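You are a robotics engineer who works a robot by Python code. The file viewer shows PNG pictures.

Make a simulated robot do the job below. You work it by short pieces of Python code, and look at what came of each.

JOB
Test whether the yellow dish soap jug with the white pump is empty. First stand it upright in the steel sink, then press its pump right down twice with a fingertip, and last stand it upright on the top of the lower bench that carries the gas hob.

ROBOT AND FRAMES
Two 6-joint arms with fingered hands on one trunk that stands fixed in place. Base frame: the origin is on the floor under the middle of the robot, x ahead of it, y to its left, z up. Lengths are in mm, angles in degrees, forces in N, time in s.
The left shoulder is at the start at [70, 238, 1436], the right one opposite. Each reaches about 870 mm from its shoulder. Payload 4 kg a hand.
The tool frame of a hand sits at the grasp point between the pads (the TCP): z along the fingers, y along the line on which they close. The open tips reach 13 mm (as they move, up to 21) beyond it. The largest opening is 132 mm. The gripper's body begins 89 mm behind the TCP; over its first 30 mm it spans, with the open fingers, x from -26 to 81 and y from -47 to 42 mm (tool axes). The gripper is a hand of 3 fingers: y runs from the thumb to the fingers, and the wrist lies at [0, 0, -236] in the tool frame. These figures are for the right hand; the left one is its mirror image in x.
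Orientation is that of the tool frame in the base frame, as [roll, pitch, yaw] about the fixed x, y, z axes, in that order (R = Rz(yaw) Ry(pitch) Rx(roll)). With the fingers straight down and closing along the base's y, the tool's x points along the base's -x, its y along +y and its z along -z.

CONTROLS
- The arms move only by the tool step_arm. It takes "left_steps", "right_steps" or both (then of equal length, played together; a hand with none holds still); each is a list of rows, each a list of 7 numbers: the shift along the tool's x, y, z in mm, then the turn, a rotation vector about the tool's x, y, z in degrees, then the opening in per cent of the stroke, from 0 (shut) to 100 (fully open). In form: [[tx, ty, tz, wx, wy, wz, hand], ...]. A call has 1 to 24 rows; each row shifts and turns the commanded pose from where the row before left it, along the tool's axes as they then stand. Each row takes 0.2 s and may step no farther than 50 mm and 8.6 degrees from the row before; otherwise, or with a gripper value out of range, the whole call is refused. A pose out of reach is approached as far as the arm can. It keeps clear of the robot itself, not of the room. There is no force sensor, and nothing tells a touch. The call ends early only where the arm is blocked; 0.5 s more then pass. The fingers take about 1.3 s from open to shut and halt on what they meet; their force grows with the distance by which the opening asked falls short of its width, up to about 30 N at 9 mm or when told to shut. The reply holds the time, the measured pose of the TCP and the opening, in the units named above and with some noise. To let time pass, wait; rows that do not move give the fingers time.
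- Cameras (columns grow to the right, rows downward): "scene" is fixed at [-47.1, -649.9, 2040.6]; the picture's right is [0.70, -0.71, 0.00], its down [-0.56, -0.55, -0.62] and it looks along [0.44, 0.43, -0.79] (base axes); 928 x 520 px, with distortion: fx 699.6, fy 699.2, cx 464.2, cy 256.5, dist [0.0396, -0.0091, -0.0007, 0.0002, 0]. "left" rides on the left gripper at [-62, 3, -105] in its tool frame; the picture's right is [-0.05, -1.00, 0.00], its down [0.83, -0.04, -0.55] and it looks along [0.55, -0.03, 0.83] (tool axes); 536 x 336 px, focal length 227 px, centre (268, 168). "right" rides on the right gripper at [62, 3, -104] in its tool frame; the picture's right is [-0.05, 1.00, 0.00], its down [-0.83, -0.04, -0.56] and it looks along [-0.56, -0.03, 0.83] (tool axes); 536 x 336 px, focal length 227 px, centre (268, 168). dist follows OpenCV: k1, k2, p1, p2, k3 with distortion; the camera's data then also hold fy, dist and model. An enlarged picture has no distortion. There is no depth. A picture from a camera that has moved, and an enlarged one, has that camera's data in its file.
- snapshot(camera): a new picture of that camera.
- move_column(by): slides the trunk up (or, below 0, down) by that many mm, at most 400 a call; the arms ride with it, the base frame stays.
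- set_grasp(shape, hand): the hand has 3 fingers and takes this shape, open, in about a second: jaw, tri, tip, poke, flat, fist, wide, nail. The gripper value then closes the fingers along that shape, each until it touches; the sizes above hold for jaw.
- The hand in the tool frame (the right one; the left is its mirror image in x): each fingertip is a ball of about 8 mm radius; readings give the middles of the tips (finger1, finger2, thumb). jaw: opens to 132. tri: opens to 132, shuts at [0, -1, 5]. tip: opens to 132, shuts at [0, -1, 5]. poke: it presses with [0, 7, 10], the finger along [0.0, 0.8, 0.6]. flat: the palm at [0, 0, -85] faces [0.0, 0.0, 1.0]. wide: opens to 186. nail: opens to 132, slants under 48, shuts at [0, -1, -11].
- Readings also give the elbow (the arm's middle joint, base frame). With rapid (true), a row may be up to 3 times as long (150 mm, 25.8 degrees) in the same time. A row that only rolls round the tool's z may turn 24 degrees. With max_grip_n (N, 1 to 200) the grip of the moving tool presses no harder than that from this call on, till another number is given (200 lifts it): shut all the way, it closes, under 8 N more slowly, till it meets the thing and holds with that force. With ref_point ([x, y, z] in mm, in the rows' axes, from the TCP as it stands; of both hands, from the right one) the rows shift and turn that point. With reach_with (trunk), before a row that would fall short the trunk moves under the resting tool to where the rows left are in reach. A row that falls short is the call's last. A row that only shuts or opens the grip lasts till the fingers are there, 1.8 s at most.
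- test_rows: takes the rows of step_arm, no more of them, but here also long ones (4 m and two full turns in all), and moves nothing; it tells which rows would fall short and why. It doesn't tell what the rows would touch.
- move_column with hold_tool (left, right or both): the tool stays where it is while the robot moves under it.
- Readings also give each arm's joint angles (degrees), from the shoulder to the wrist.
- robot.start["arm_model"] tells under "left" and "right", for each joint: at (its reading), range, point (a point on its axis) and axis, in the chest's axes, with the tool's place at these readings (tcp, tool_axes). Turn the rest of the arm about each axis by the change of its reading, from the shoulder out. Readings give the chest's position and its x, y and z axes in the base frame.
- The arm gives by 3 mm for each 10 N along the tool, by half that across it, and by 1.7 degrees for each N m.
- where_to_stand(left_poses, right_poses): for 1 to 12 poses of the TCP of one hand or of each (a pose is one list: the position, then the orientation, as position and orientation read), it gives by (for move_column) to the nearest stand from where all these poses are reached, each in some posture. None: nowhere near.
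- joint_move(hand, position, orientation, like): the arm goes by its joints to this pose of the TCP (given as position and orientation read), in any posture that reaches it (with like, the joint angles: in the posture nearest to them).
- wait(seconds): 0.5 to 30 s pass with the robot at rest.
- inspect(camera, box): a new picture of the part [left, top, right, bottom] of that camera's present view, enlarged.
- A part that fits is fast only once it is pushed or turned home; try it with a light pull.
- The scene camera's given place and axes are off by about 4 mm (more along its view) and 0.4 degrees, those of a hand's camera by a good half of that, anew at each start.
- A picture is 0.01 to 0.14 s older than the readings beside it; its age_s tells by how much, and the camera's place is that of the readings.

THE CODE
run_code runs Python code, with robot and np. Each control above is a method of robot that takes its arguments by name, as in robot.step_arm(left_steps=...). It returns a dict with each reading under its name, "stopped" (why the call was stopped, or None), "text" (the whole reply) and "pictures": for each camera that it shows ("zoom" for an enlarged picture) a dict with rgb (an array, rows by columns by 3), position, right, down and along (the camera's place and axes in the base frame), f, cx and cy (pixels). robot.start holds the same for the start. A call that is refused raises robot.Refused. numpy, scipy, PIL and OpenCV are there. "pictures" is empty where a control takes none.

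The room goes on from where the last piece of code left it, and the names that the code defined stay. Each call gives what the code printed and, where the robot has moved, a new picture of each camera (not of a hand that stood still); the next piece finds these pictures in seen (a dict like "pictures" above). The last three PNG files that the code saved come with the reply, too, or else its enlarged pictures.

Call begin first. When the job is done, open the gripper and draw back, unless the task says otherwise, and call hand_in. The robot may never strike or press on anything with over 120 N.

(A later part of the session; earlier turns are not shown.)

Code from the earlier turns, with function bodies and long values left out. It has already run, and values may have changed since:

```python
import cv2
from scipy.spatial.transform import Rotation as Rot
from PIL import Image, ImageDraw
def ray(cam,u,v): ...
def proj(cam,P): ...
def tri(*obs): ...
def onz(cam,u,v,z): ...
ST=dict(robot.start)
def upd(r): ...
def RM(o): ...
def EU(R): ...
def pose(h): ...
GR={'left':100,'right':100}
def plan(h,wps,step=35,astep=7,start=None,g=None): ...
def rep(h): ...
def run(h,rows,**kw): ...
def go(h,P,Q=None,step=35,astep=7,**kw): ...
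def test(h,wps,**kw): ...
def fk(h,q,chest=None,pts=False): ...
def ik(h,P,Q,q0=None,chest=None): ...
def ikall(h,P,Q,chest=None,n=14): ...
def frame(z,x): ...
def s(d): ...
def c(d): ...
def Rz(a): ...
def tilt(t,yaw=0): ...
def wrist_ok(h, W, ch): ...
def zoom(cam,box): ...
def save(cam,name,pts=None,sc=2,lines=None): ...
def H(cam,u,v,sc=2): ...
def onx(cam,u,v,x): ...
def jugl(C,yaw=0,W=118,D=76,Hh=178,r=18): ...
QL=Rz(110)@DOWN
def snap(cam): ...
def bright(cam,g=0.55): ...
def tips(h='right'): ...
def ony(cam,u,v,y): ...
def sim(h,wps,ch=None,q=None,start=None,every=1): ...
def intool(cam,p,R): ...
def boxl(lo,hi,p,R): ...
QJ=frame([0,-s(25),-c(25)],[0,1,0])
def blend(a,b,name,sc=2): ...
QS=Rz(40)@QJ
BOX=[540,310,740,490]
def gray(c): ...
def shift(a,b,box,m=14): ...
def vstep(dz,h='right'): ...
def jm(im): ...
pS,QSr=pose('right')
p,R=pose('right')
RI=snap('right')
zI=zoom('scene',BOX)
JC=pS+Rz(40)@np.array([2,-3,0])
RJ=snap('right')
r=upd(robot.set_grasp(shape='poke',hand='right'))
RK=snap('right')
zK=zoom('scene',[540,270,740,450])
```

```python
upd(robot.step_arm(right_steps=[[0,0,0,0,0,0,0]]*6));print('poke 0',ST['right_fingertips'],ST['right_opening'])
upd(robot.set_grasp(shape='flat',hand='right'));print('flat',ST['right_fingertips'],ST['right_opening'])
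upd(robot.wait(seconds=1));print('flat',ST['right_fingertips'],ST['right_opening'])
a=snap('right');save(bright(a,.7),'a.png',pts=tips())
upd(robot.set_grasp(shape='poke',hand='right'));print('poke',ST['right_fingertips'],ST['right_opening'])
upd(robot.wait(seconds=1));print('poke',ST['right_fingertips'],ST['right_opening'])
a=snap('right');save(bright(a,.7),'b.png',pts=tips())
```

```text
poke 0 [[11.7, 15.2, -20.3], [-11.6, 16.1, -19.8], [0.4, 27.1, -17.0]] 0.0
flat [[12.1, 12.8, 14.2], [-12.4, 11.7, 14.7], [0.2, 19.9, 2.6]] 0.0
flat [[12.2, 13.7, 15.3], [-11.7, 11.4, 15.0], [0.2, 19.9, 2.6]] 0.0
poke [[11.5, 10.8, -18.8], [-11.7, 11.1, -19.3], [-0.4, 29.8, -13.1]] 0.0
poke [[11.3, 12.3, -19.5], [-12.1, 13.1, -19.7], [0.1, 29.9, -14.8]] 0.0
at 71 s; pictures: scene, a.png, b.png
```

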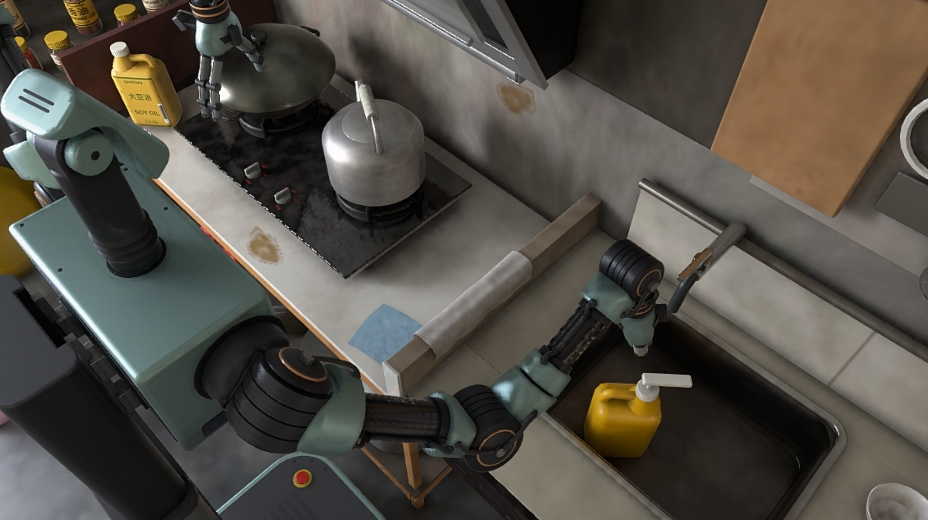

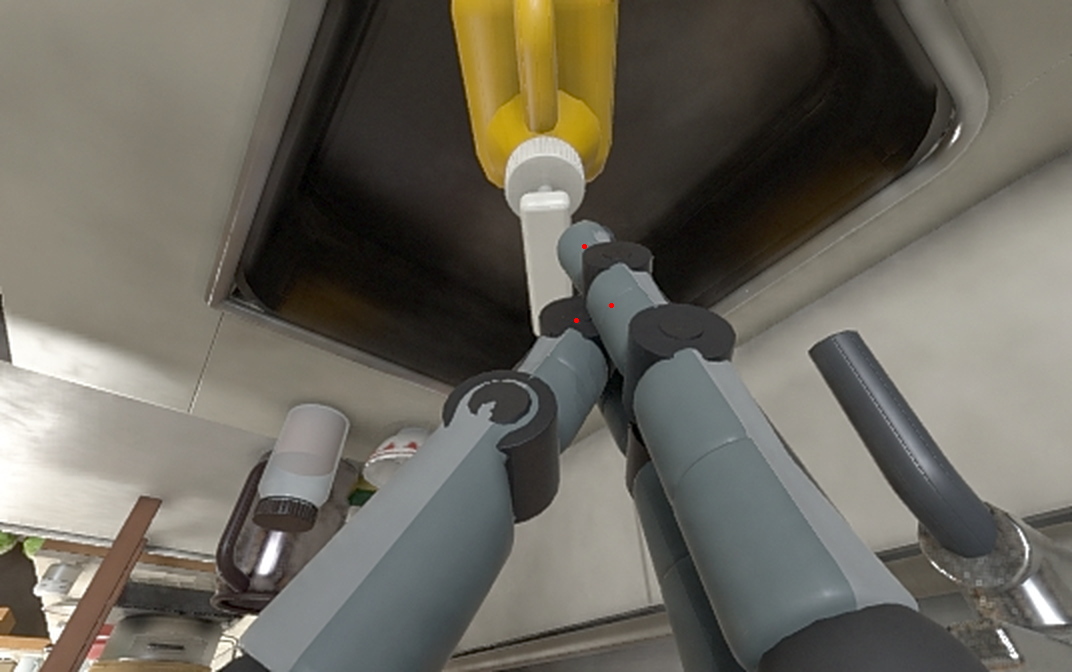

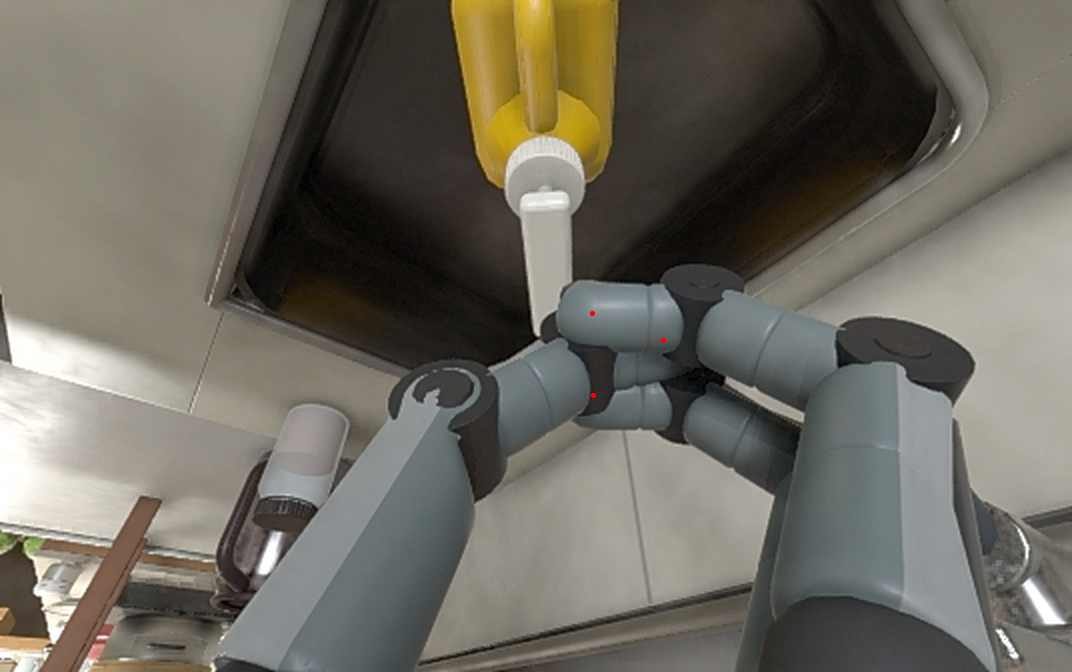

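```python
upd(robot.step_arm(right_steps=[[0,0,0,0,0,0,100]]*6,max_grip_n=1));print('poke lowN',ST['right_fingertips'],ST['right_opening'])
upd(robot.step_arm(right_steps=[[0,0,0,0,0,0,50]]*6,max_grip_n=200));print('poke 50',ST['right_fingertips'],ST['right_opening'])
upd(robot.set_grasp(shape='jaw',hand='right'));print('jaw',ST['right_fingertips'],ST['right_opening'])
upd(robot.step_arm(right_steps=[[0,0,0,0,0,0,10]]));print('jaw 10',ST['right_fingertips'],ST['right_opening'])
a=snap('right');save(bright(a,.7),'a.png',pts=tips())
upd(robot.set_grasp(shape='poke',hand='right'));print('poke',ST['right_fingertips'],ST['right_opening'])
upd(robot.wait(seconds=2));print('poke',ST['right_fingertips'],ST['right_opening'])
a=snap('right');save(bright(a,.7),'b.png',pts=tips())
```

```text
poke lowN [[11.3, 12.3, -19.5], [-12.1, 13.1, -19.7], [0.1, 29.9, -14.8]] 0.0
poke 50 [[11.3, 12.3, -19.5], [-12.1, 13.1, -19.7], [0.1, 29.9, -14.8]] 0.0
jaw [[12.1, 70.7, 6.2], [-11.8, 72.2, 6.2], [0.2, -70.6, 5.6]] 129.9
jaw 10 [[12.0, 13.6, 5.3], [-12.1, 14.2, 5.3], [-0.2, -15.9, 4.4]] 11.7
poke [[11.4, 14.7, -19.5], [-12.2, 16.2, -18.4], [0.0, 27.0, -14.2]] 0.1
poke [[12.1, 15.2, -20.2], [-12.3, 16.2, -19.9], [0.0, 28.8, -15.8]] 0.1
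at 86 s; pictures: scene, a.png, b.png
```

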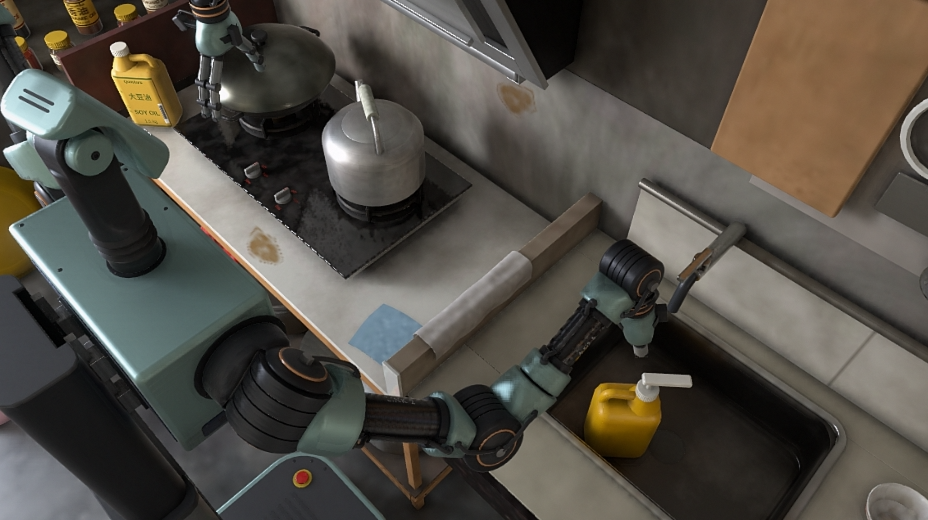

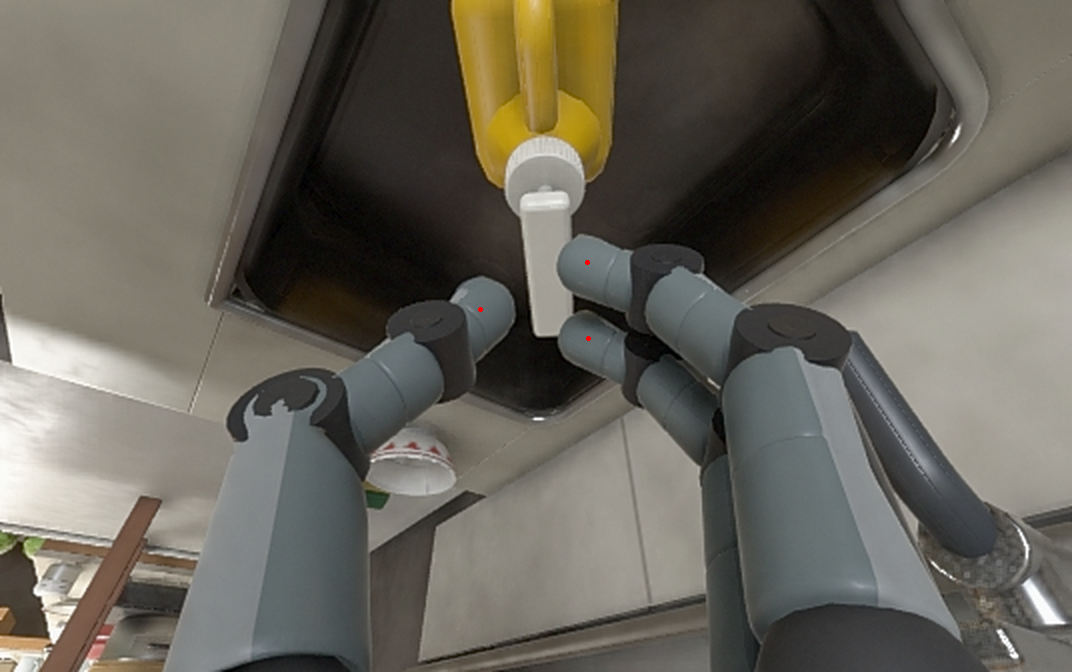

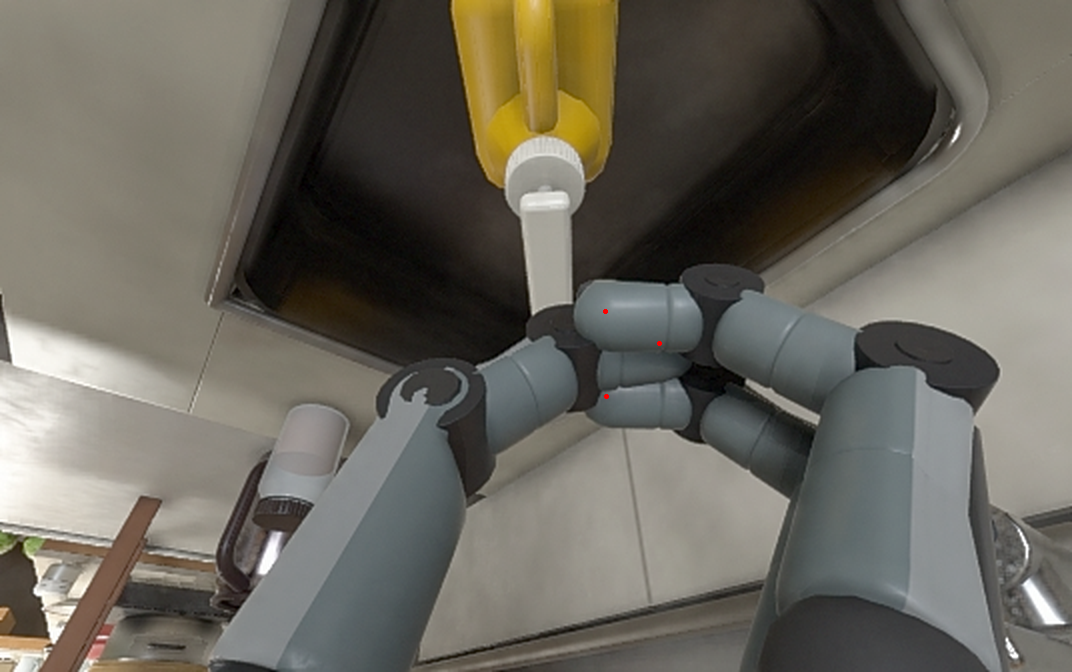

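```python
upd(robot.set_grasp(shape='jaw',hand='right'));GR['right']=50
run('right',[[0,0,0,0,0,0,50]]);print(ST['right_fingertips'])
QP=tilt(12,-20)
PP=JC+Rz(40)@np.array([-1,-24,0]);PP[2]=657.5+272;print('pump guess',PP)
th=np.array(ST['right_fingertips'][2])
T=PP+[0,0,8+50]-QP@th
t=test('right',[(T,QP)])
if 'every row' in t['text']: go('right',T,QP,step=20)
ax=Rz(20)@np.array([1,0,0.]);QL2=Rot.from_rotvec(-ax*np.radians(22)).as_matrix()@QL
pl=np.array(ST['left_position'])+[20,-60,-20]
t=test('left',[(pl,QL2)])
if 'every row' in t['text']: go('left',pl,QL2)
RM1=snap('right');save(bright(RM1,.7),'a.png',pts=np.r_[tips(),[PP]])
```

```text
right pos [ 600.7 -445.9 1008.8] ori [-179.6   14.9  130.1] open 65.9 elbow [279.8, -367.9, 1091.8] J [40.0, 24.1, 0.0, 82.0, 10.1, -111.9, -49.4] chest [4.0, -0.0, 1297.2] t 88.4
[[11.6, 41.3, 5.5], [-12.8, 40.4, 5.0], [0.1, -43.4, 3.8]]
pump guess [ 626.62 -471.54  929.5 ]
3 every row is in reach
right fingertips at the last pose, as now bent (base frame): [[645.0, -388.0, 983.0], [667.0, -397.0, 988.0], [628.0, -471.0, 987.0]]
right pos [ 642.  -431.   989.5] ori [179.9  11.9 160.4] open 65.3 elbow [300.4, -362.9, 1109.1] J [45.3, 22.6, 0.0, 69.7, 15.3, -104.2, -79.7] chest [4.1, -0.0, 1297.2] t 90.0
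2 every row is in reach
left fingertips at the last pose, as now bent (base frame): [[347.0, 286.0, 1203.0], [355.0, 265.0, 1212.0], [491.0, 327.0, 1209.0]]
left pos [ 420.   301.7 1213. ] ori [179.9 -22.2 -70. ] open 132.2 elbow [93.4, 483.8, 1505.9] J [1.9, 130.6, 0.0, 119.0, -33.6, 59.3, 34.9] chest [3.7, 1.7, 1295.5] t 91.2
at 91 s; pictures: scene, right, left, a.png
```

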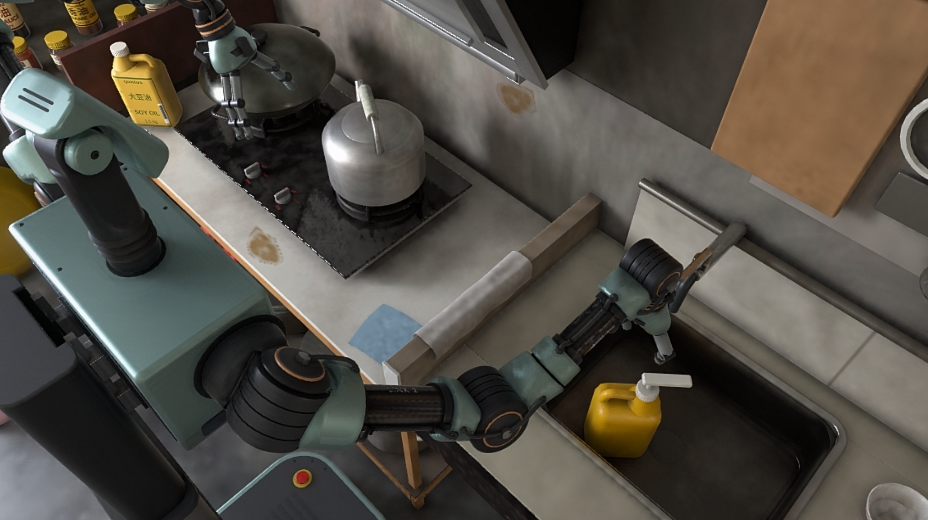

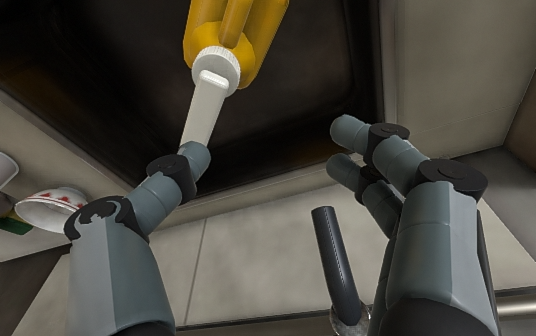

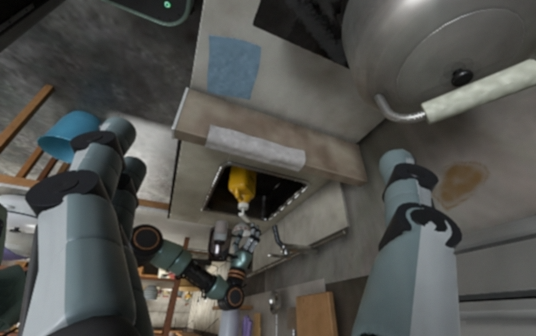

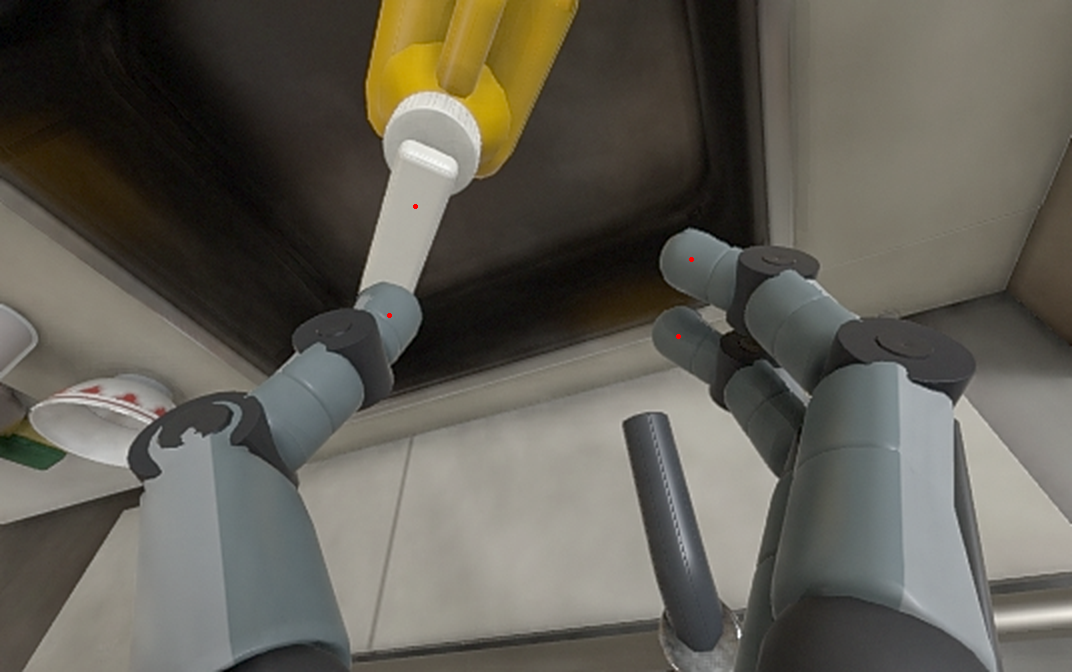

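```python
print('cap top centre',tri(H(RI,547,308),H(RJ,545,184),H(RM1,431,148)))
print('rear top edge',tri(H(RI,549,384),H(RJ,545,208),H(RM1,427,166)))
print('front top edge',tri(H(RI,557,464),H(RJ,553,335)))
T=PP+[0,0,8+15]-QP@th
go('right',T,QP,step=12)
RM2=snap('right');save(bright(RM2,.7),'a.png',pts=np.r_[tips(),[PP]])
LBOX=[205,185,285,245];SBOX=[605,330,725,420]
zl=zoom('left',LBOX);save(bright(zl,.7),'b.png',pts=np.r_[tips(),[PP]])
zsn=zoom('scene',SBOX);save(bright(zsn,.7),'c.png',sc=1)
```

```text
cap top centre (array([ 623.12, -468.23,  889.47]), [0.7, 0.7, 1.0])
rear top edge (array([ 617.55, -461.61,  922.96]), [0.3, 0.3, 0.1])
front top edge (array([ 670.79, -522.46,  924.31]), [0.2, 0.2])
right pos [ 639.7 -431.7  955.5] ori [179.5  12.  159.7] open 65.3 elbow [294.7, -360.8, 1099.8] J [42.6, 22.5, 0.0, 68.0, 15.7, -99.9, -79.1] chest [2.7, -0.2, 1296.2] t 92.1
at 92 s; pictures: scene, right, a.png, b.png, c.png
```

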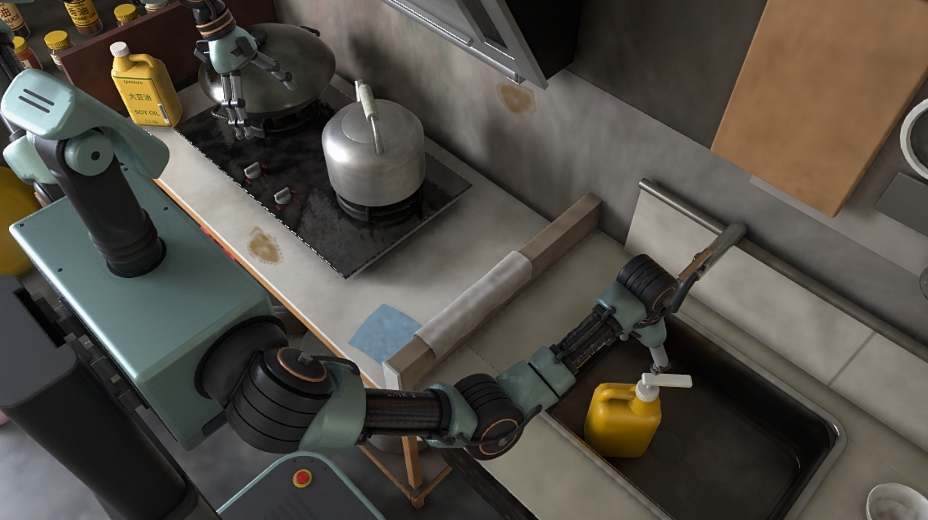

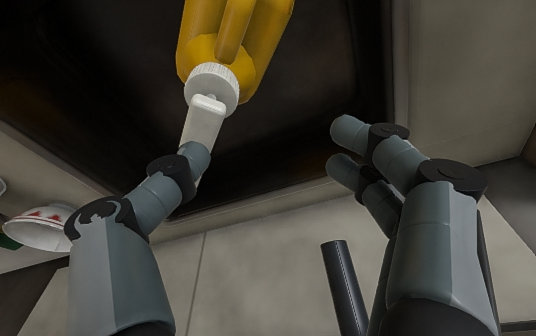

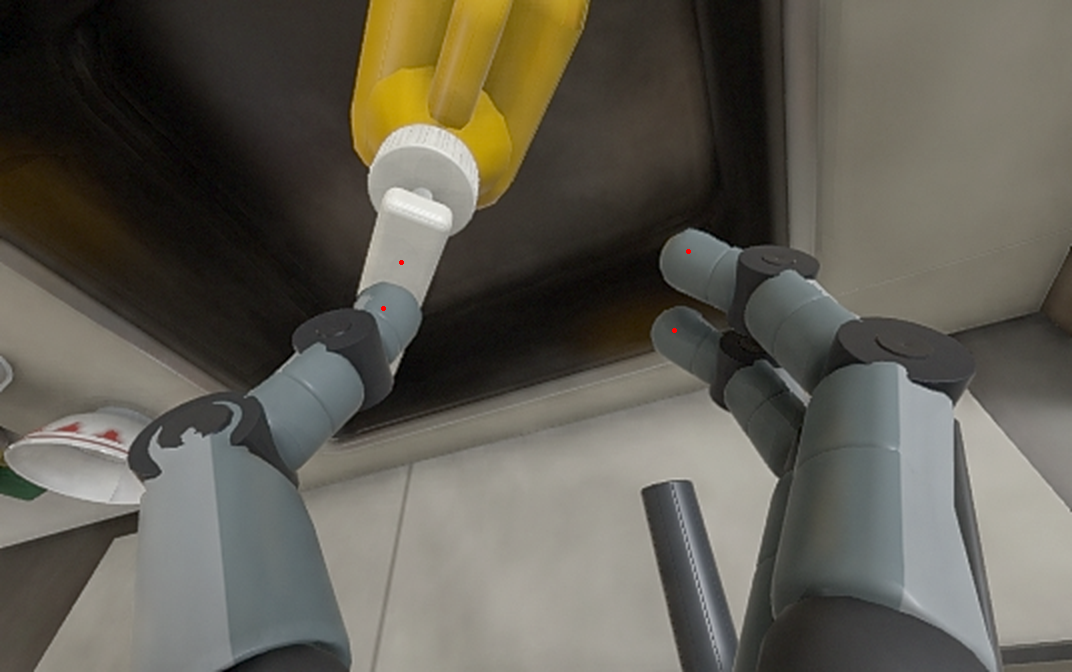

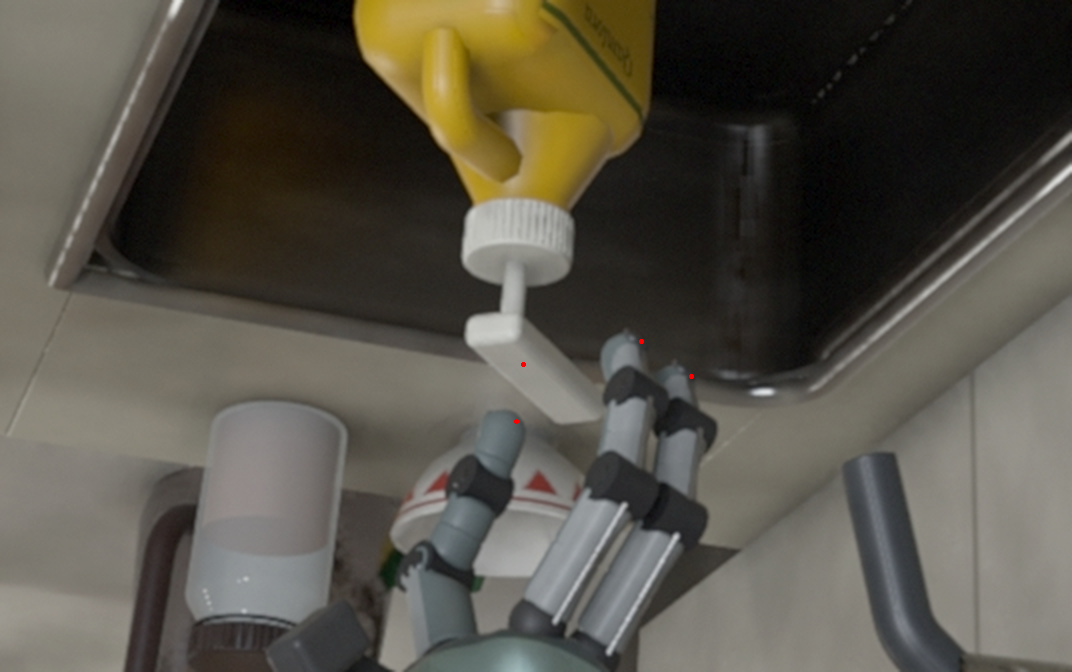

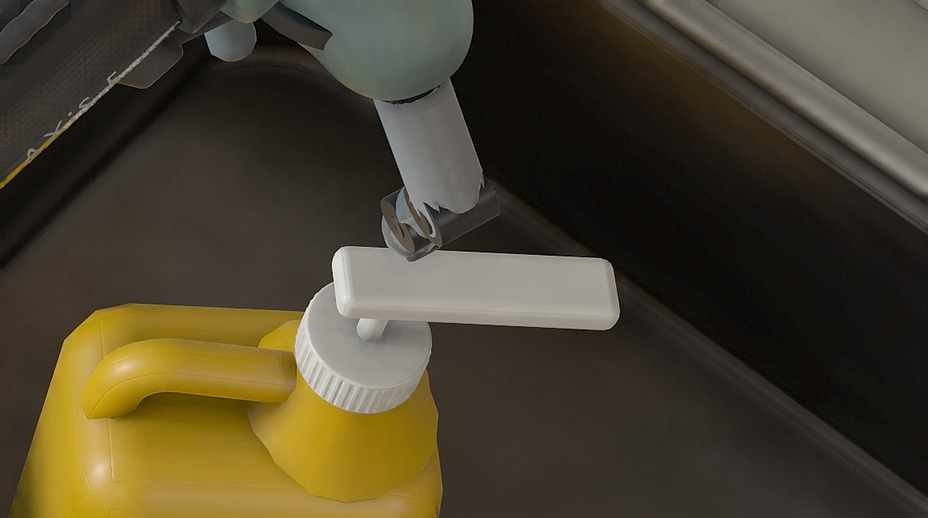

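```python
print(tips()[2])
PP=np.array([625,-470,923.5])
go('right',PP+[0,0,8+6]-QP@th,QP,step=10);print(tips()[2])
LB2=[222,192,272,230]
frames=[]
def look(tag):
    z=zoom('left',LB2);z2=zoom('scene',[625,355,705,415]);frames.append((tag,z,z2,tips()[2].copy()))
    print(tag,'thumb',tips()[2],'tool',ST['right_fingertips'][2],'tcp',ST['right_position'],ST['right_orientation'])
def sheet(fr,name='a.png'):
    ims=[]
    for tag,z,z2,_ in fr:
        a=cv2.resize(bright(z,.7)['rgb'][::-1,::-1],(460,288));b=cv2.resize(bright(z2,.7)['rgb'],(460,257))
        im=np.ascontiguousarray(np.vstack([a,b]));cv2.putText(im,str(tag),(8,22),0,.7,(255,0,0),2);ims.append(im)
    Image.fromarray(np.hstack(ims)).save(name)
depth=-6+ (PP[2]+14-tips()[2][2]);look(round(depth,1))
for dz in (10,8):
    p,R=pose('right');v=R.T@np.array([0,0,-dz/2])
    upd(robot.step_arm(right_steps=[[*map(float,v),0,0,0,50]]*2));depth+=dz;look(round(depth,1))
sheet(frames)
```

```text
[ 626.17 -472.08  951.21]
right pos [ 639.3 -427.6  944.3] ori [-179.7   12.2  160.3] open 65.3 elbow [289.7, -354.7, 1096.8] J [41.5, 21.7, 0.0, 67.7, 14.5, -98.4, -79.5] chest [2.7, 0.1, 1296.2] t 93.0
[ 626.07 -468.13  940.6 ]
-9.1 thumb [ 626.07 -468.13  940.6 ] tool [-0.4, -42.6, 4.1] tcp [639.3, -427.6, 944.3] [-179.7, 12.2, 160.3]
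0.9 thumb [ 626.26 -467.81  931.24] tool [-0.4, -42.6, 4.1] tcp [639.6, -427.3, 934.8] [-179.5, 12.0, 160.2]
8.9 thumb [ 625.98 -467.51  925.21] tool [0.1, -43.2, 4.1] tcp [640.0, -426.6, 928.8] [-179.4, 12.1, 160.2]
at 95 s; pictures: scene, right, a.png
```

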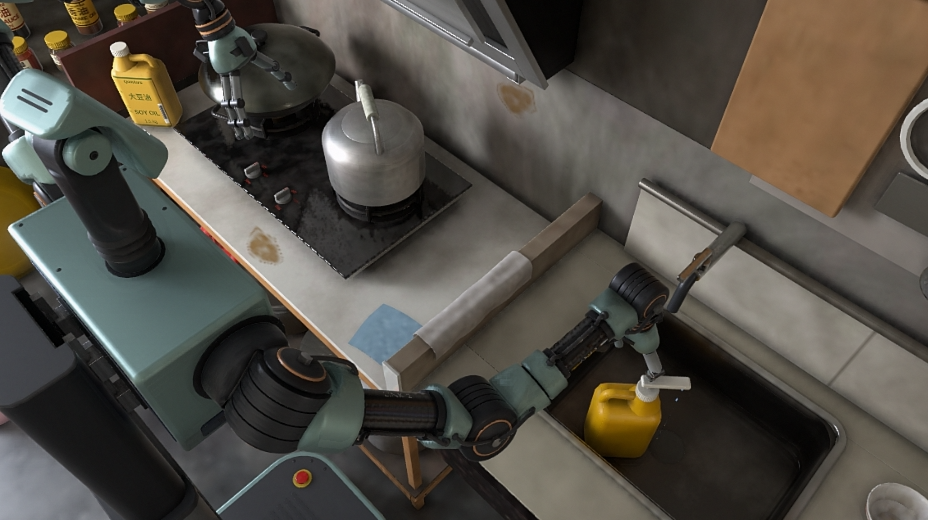

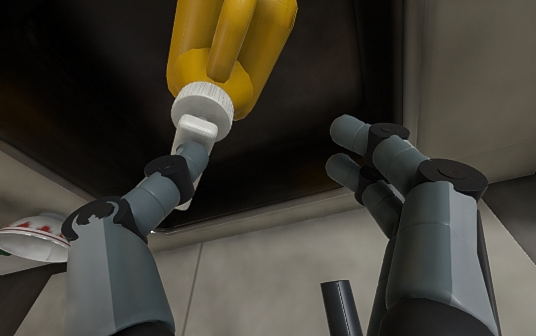

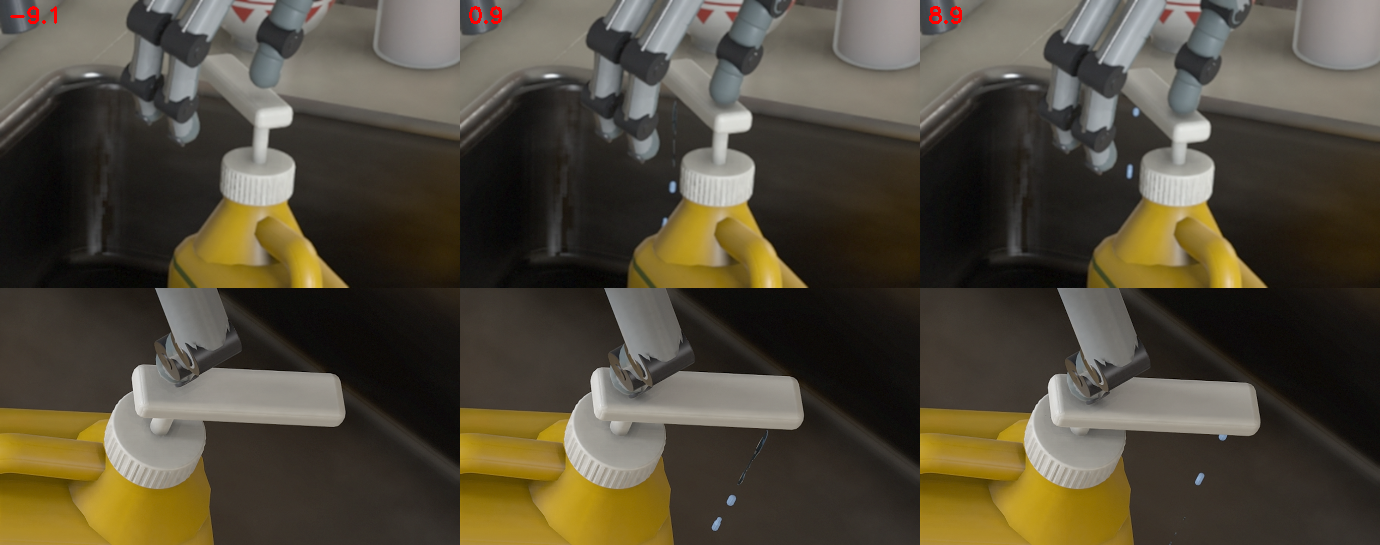

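```python
frames=[]
def headpos(z):
    a=z['rgb'].astype(float);w=(a.min(2)>0.55*np.percentile(a.min(2),97))
    col=w[:, 560:620].mean(1);idx=np.where(col>.5)[0];return idx.min(),idx.max()
last=ST['right_position'][2]
for i in range(5):
    vstep(-4);depth+=4;look(round(depth,1));now=ST['right_position'][2]
    print('   moved',round(last-now,1),headpos(frames[-1][2]))
    if last-now<1.2 and i>0: break
    last=now
sheet(frames[-4:])
```

```text
12.9 thumb [ 625.54 -469.22  923.65] tool [0.1, -42.8, 3.9] tcp [639.5, -428.7, 926.9] [-179.2, 12.1, 160.2]
   moved 1.9 (np.int64(194), np.int64(300))
16.9 thumb [ 625.53 -467.82  920.52] tool [0.1, -42.8, 3.9] tcp [639.5, -427.3, 923.7] [-179.1, 12.2, 160.2]
   moved 3.2 (np.int64(202), np.int64(307))
20.9 thumb [ 624.3  -468.52  917.97] tool [0.1, -42.8, 3.9] tcp [638.3, -428.0, 921.0] [-178.9, 12.3, 160.2]
   moved 2.7 (np.int64(206), np.int64(312))
24.9 thumb [ 625.53 -467.92  917.64] tool [0.1, -42.8, 3.9] tcp [639.6, -427.4, 920.3] [-178.4, 12.5, 160.2]
   moved 0.7 (np.int64(206), np.int64(312))
at 98 s; pictures: scene, right, a.png
```

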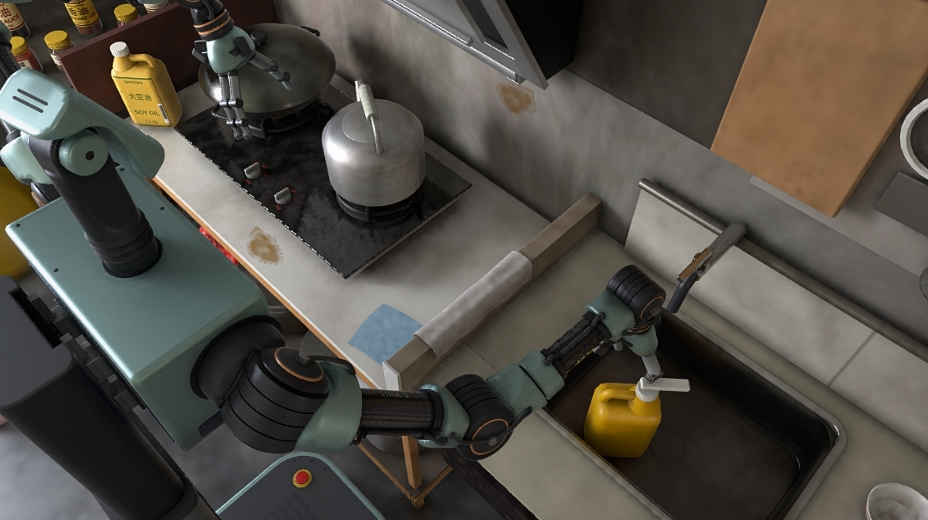

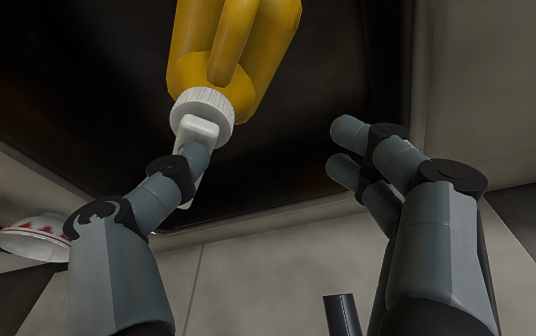

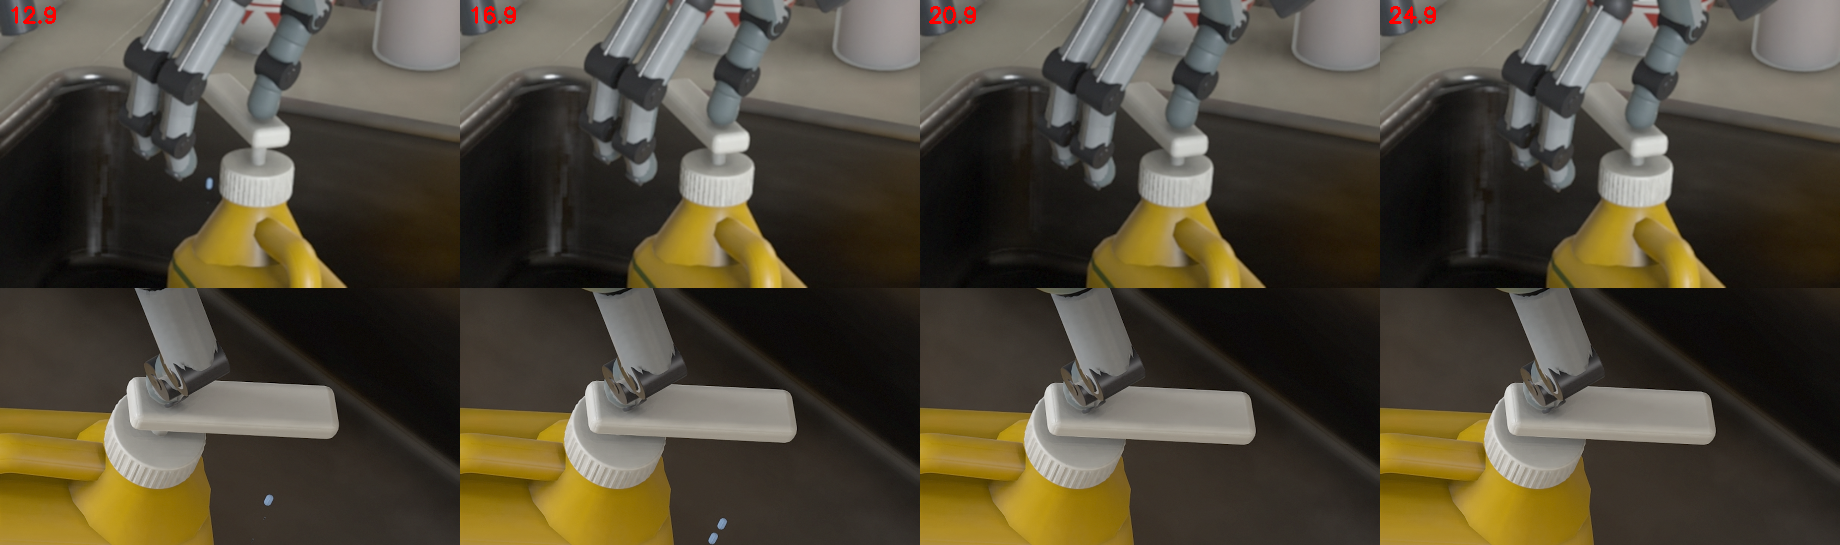

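```python
frames=[]
vstep(-3);depth+=3;upd(robot.wait(seconds=0.5));look(round(depth,1));print(headpos(frames[-1][2]))
hp=headpos(frames[-1][2])
if abs(hp[1]-312)<=2:
    p,R=pose('right');v=QP.T@np.array([0,0,(depth+14)/6])
    upd(robot.step_arm(right_steps=[[*map(float,v),0,0,0,50]]*6));depth=-14
    upd(robot.wait(seconds=1.5));look('up');print(headpos(frames[-1][2]))
sheet(frames)
```

```text
27.9 thumb [ 626.43 -466.84  918.42] tool [-0.6, -41.8, 4.0] tcp [639.5, -427.0, 920.7] [-177.9, 12.6, 160.3]
(np.int64(206), np.int64(312))
up thumb [ 626.73 -469.79  945.08] tool [-0.8, -42.4, 4.7] tcp [639.5, -429.3, 949.3] [-179.7, 11.8, 160.2]
(np.int64(168), np.int64(275))
at 102 s; pictures: scene, right, a.png
```

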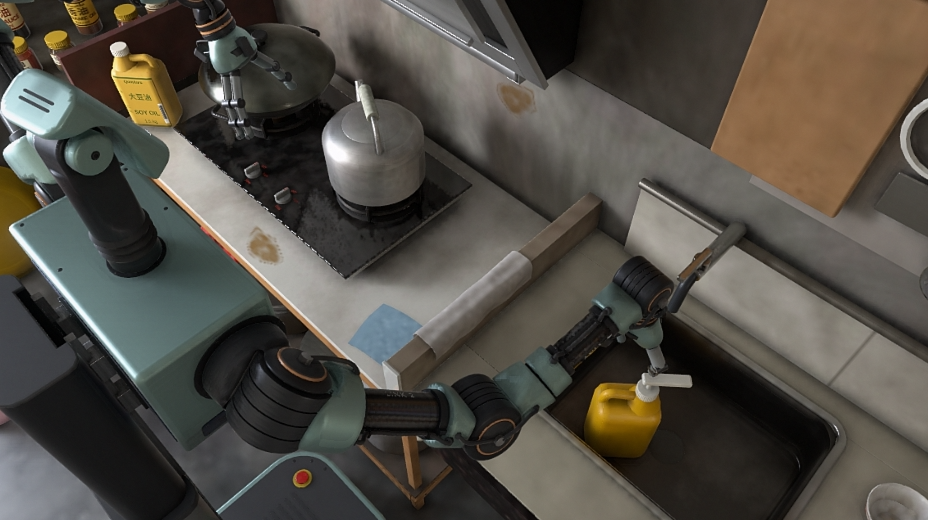

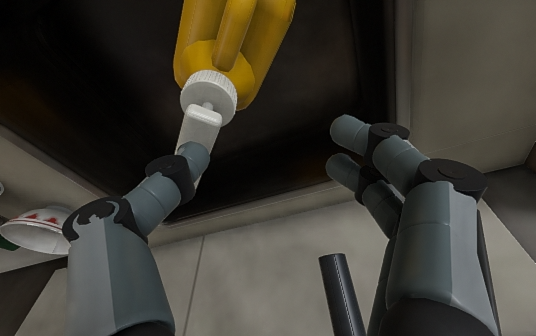

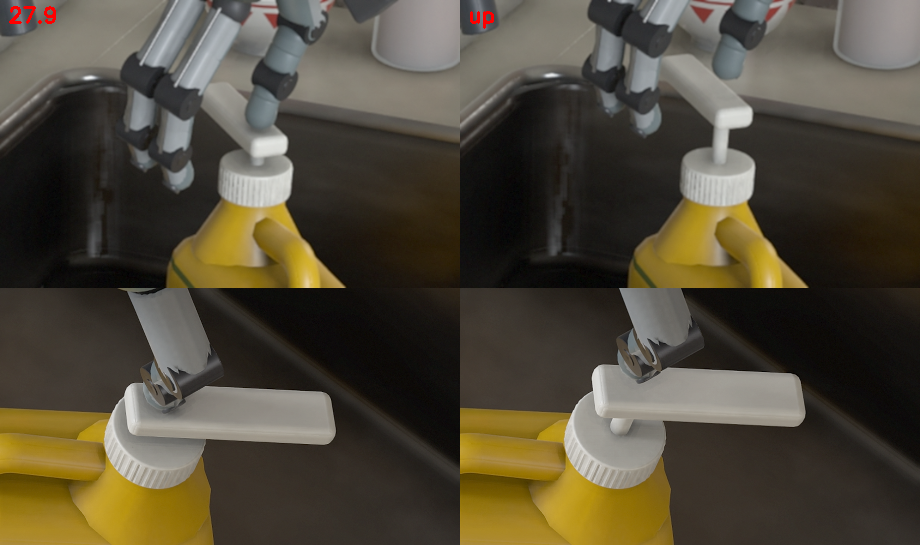

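```python
frames=[]
v=QP.T@np.array([0,0,-4.0])
upd(robot.step_arm(right_steps=[[*map(float,v),0,0,0,50]]*10));depth=26
upd(robot.wait(seconds=0.7));look('down 2');hp=headpos(frames[-1][2]);print(hp)
if hp[1]>=311:
    v=QP.T@np.array([0,0,8.0])
    upd(robot.step_arm(right_steps=[[*map(float,v),0,0,0,50]]*7));depth=-30
    upd(robot.wait(seconds=2));look('up 2');print(headpos(frames[-1][2]))
sheet(frames)
```

```text
down 2 thumb [ 628.08 -468.94  916.88] tool [-0.8, -42.4, 4.7] tcp [641.0, -428.4, 920.0] [-178.2, 12.4, 160.3]
(np.int64(206), np.int64(312))
up 2 thumb [ 627.78 -468.07  960.51] tool [-0.8, -42.4, 4.7] tcp [640.6, -427.6, 964.8] [-179.8, 11.9, 160.1]
(np.int64(169), np.int64(275))
at 109 s; pictures: scene, right, a.png
```

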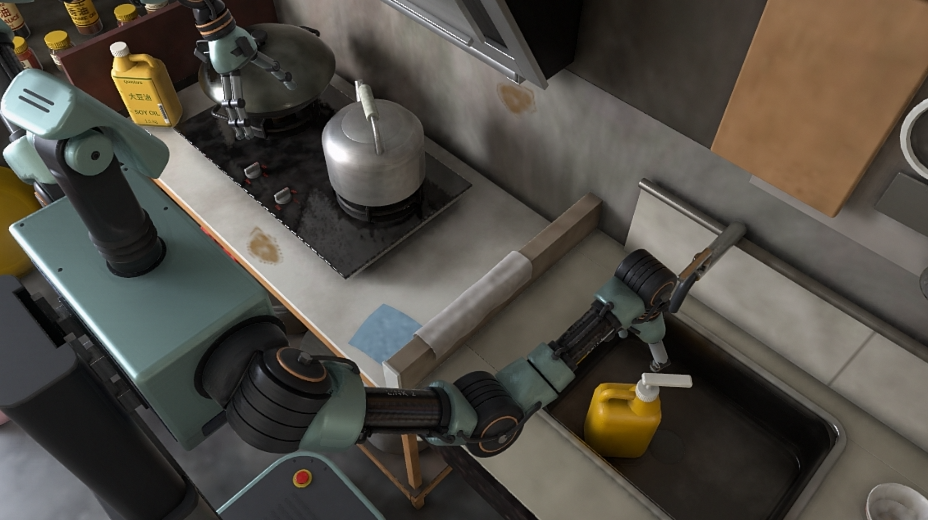

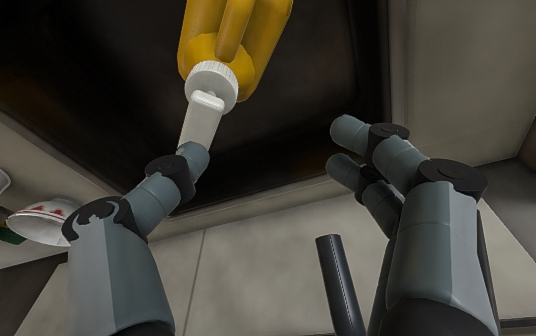

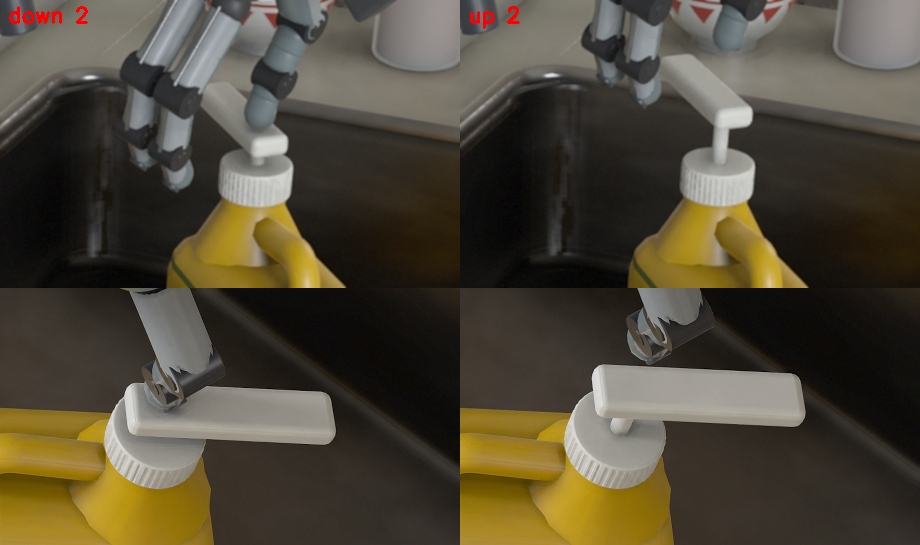

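```python
go('right',[625,-432,1000],QP,step=20)
GR['right']=100
run('right',[[0,0,0,0,0,0,100]])
GS=pS+[0,0,0.5]
up=Rz(40)@np.array([0,10,0])
run('right',plan('right',[(GS+up+[0,0,180],QS),(GS+up+[0,0,110],QS)],step=20))
RN=snap('right');save(bright(RN,.7),'a.png',lines=jugl(JC,40,W=122,D=80,Hh=182))
WP=[([585,-453,985],Rz(40)@QJ),([585,-300,1030],Rz(40)@QJ),([620,-200,1070],Rz(90)@QJ),([660,-60,1070],Rz(135)@QJ),([680,45,1070],Rz(145)@QJ)]
q,st=sim('right',WP,ch=1400,every=2,start=(GS+[0,0,180],QS))
print('descent')
for ch in (1300,1260,1230): 
    for z in (900,871,855): print(ch,z,ik('right',np.array([680,45,z]),Rz(145)@QJ,q,ch))
```

```text
right pos [ 623.  -431.3 1000.3] ori [-179.9   12.   160.1] open 65.6 elbow [289.8, -370.5, 1103.0] J [42.6, 24.4, 0.0, 75.7, 17.4, -107.6, -78.0] chest [3.4, -0.1, 1296.1] t 109.9
right pos [ 623.5 -431.2 1000. ] ori [-179.9   11.9  160.1] open 129.9 elbow [290.1, -370.6, 1101.1] J [42.7, 24.4, 0.0, 75.6, 17.3, -107.6, -78.1] chest [3.9, 0.0, 1296.1] t 111.1
right pos [ 602.6 -444.3  914.6] ori [-179.9   25.   129.8] open 131.8 elbow [231.7, -345.9, 1042.0] J [26.9, 19.8, 0.0, 84.0, 0.5, -93.6, -46.0] chest [3.7, 0.1, 1296.1] t 113.3
0 [ 585. -453.  985.] [ 22.  21.  84.   2. -89. -45.] e 0.0 elb [ 211. -354. 1135.] wr [ 521. -376. 1199.]
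2 [ 585. -392. 1003.] [ 23.  13.  90.  -6. -95. -45.] e 0.0 elb [ 218. -308. 1123.] wr [ 521. -315. 1217.]
4 [ 585. -331. 1021.] [  24.    3.   93.  -16. -100.  -46.] e 0.0 elb [ 226. -253. 1119.] wr [ 521. -254. 1235.]
6 [ 589. -287. 1035.] [  24.   -3.   95.  -21. -100.  -53.] e 0.0 elb [ 228. -218. 1120.] wr [ 517. -218. 1249.]
8 [ 598. -262. 1045.] [ 24.  -5.  97. -18. -99. -64.] e 0.0 elb [ 227. -210. 1121.] wr [ 513. -211. 1259.]
10 [ 607. -237. 1055.] [ 25.  -6.  98. -14. -99. -75.] e 0.0 elb [ 231. -204. 1124.] wr [ 512. -205. 1269.]
12 [ 616. -212. 1065.] [ 26.  -7.  98.  -9. -99. -86.] e 0.0 elb [ 238. -200. 1128.] wr [ 516. -202. 1279.]
14 [ 626. -180. 1070.] [ 28.  -8.  95.  -6. -99. -96.] e 0.0 elb [ 247. -191. 1135.] wr [ 526. -191. 1284.]
16 [ 637. -140. 1070.] [  31.  -11.   90.   -3.  -97. -107.] e 0.0 elb [ 258. -178. 1146.] wr [ 543. -173. 1284.]
18 [ 649. -100. 1070.] [  35.  -13.   83.    1.  -96. -117.] e 0.0 elb [ 273. -168. 1160.] wr [ 564. -153. 1284.]
20 [ 660.  -60. 1070.] [  40.  -14.   74.    4.  -95. -127.] e 0.0 elb [ 291. -159. 1180.] wr [ 589. -131. 1284.]
22 [ 670.   -7. 1070.] [  44.  -19.   65.    2.  -91. -129.] e 0.0 elb [ 304. -136. 1204.] wr [ 606.  -84. 1284.]
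24 [ 680.   45. 1070.] [  51.  -22.   51.    2.  -85. -130.] e 0.0 elb [ 320. -119. 1237.] wr [ 623.  -37. 1284.]
descent
1300 900 (array([  49.87,  -20.3 ,    0.  ,   40.85,    3.43,  -73.43, -131.82]), np.float64(1.4587968595679274e-13))
1300 871 (array([  51.12,  -19.55,    0.  ,   33.5 ,    4.5 ,  -67.3 , -132.64]), np.float64(2.8240968899505337e-12))
1300 855 (array([  52.82,  -19.09,    0.  ,   27.59,    5.45,  -63.02, -133.17]), np.float64(2.880184543971412e-13))
1260 900 (array([  50.03,  -21.2 ,    0.  ,   47.61,    2.6 ,  -80.3 , -130.75]), np.float64(3.5597715790782155e-13))
1260 871 (array([  49.74,  -20.56,    0.  ,   43.  ,    3.15,  -75.46, -131.53]), np.float64(1.7063355548154003e-13))
1260 855 (array([  49.98,  -20.18,    0.  ,   39.77,    3.58,  -72.47, -131.96]), np.float64(2.7567988378759335e-13))
1230 900 (array([  51.05,  -21.76,    0.  ,   51.15,    2.31,  -84.76, -129.9 ]), np.float64(2.6449407099292234e-13))
1230 871 (array([  50.05,  -21.22,    0.  ,   47.75,    2.59,  -80.46, -130.72]), np.float64(3.1425260657744547e-13))
1230 855 (array([  49.78,  -20.88,    0.  ,   45.4 ,    2.85,  -77.87, -131.16]), np.float64(2.1270837418578827e-13))
at 113 s; pictures: scene, right, a.png
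```

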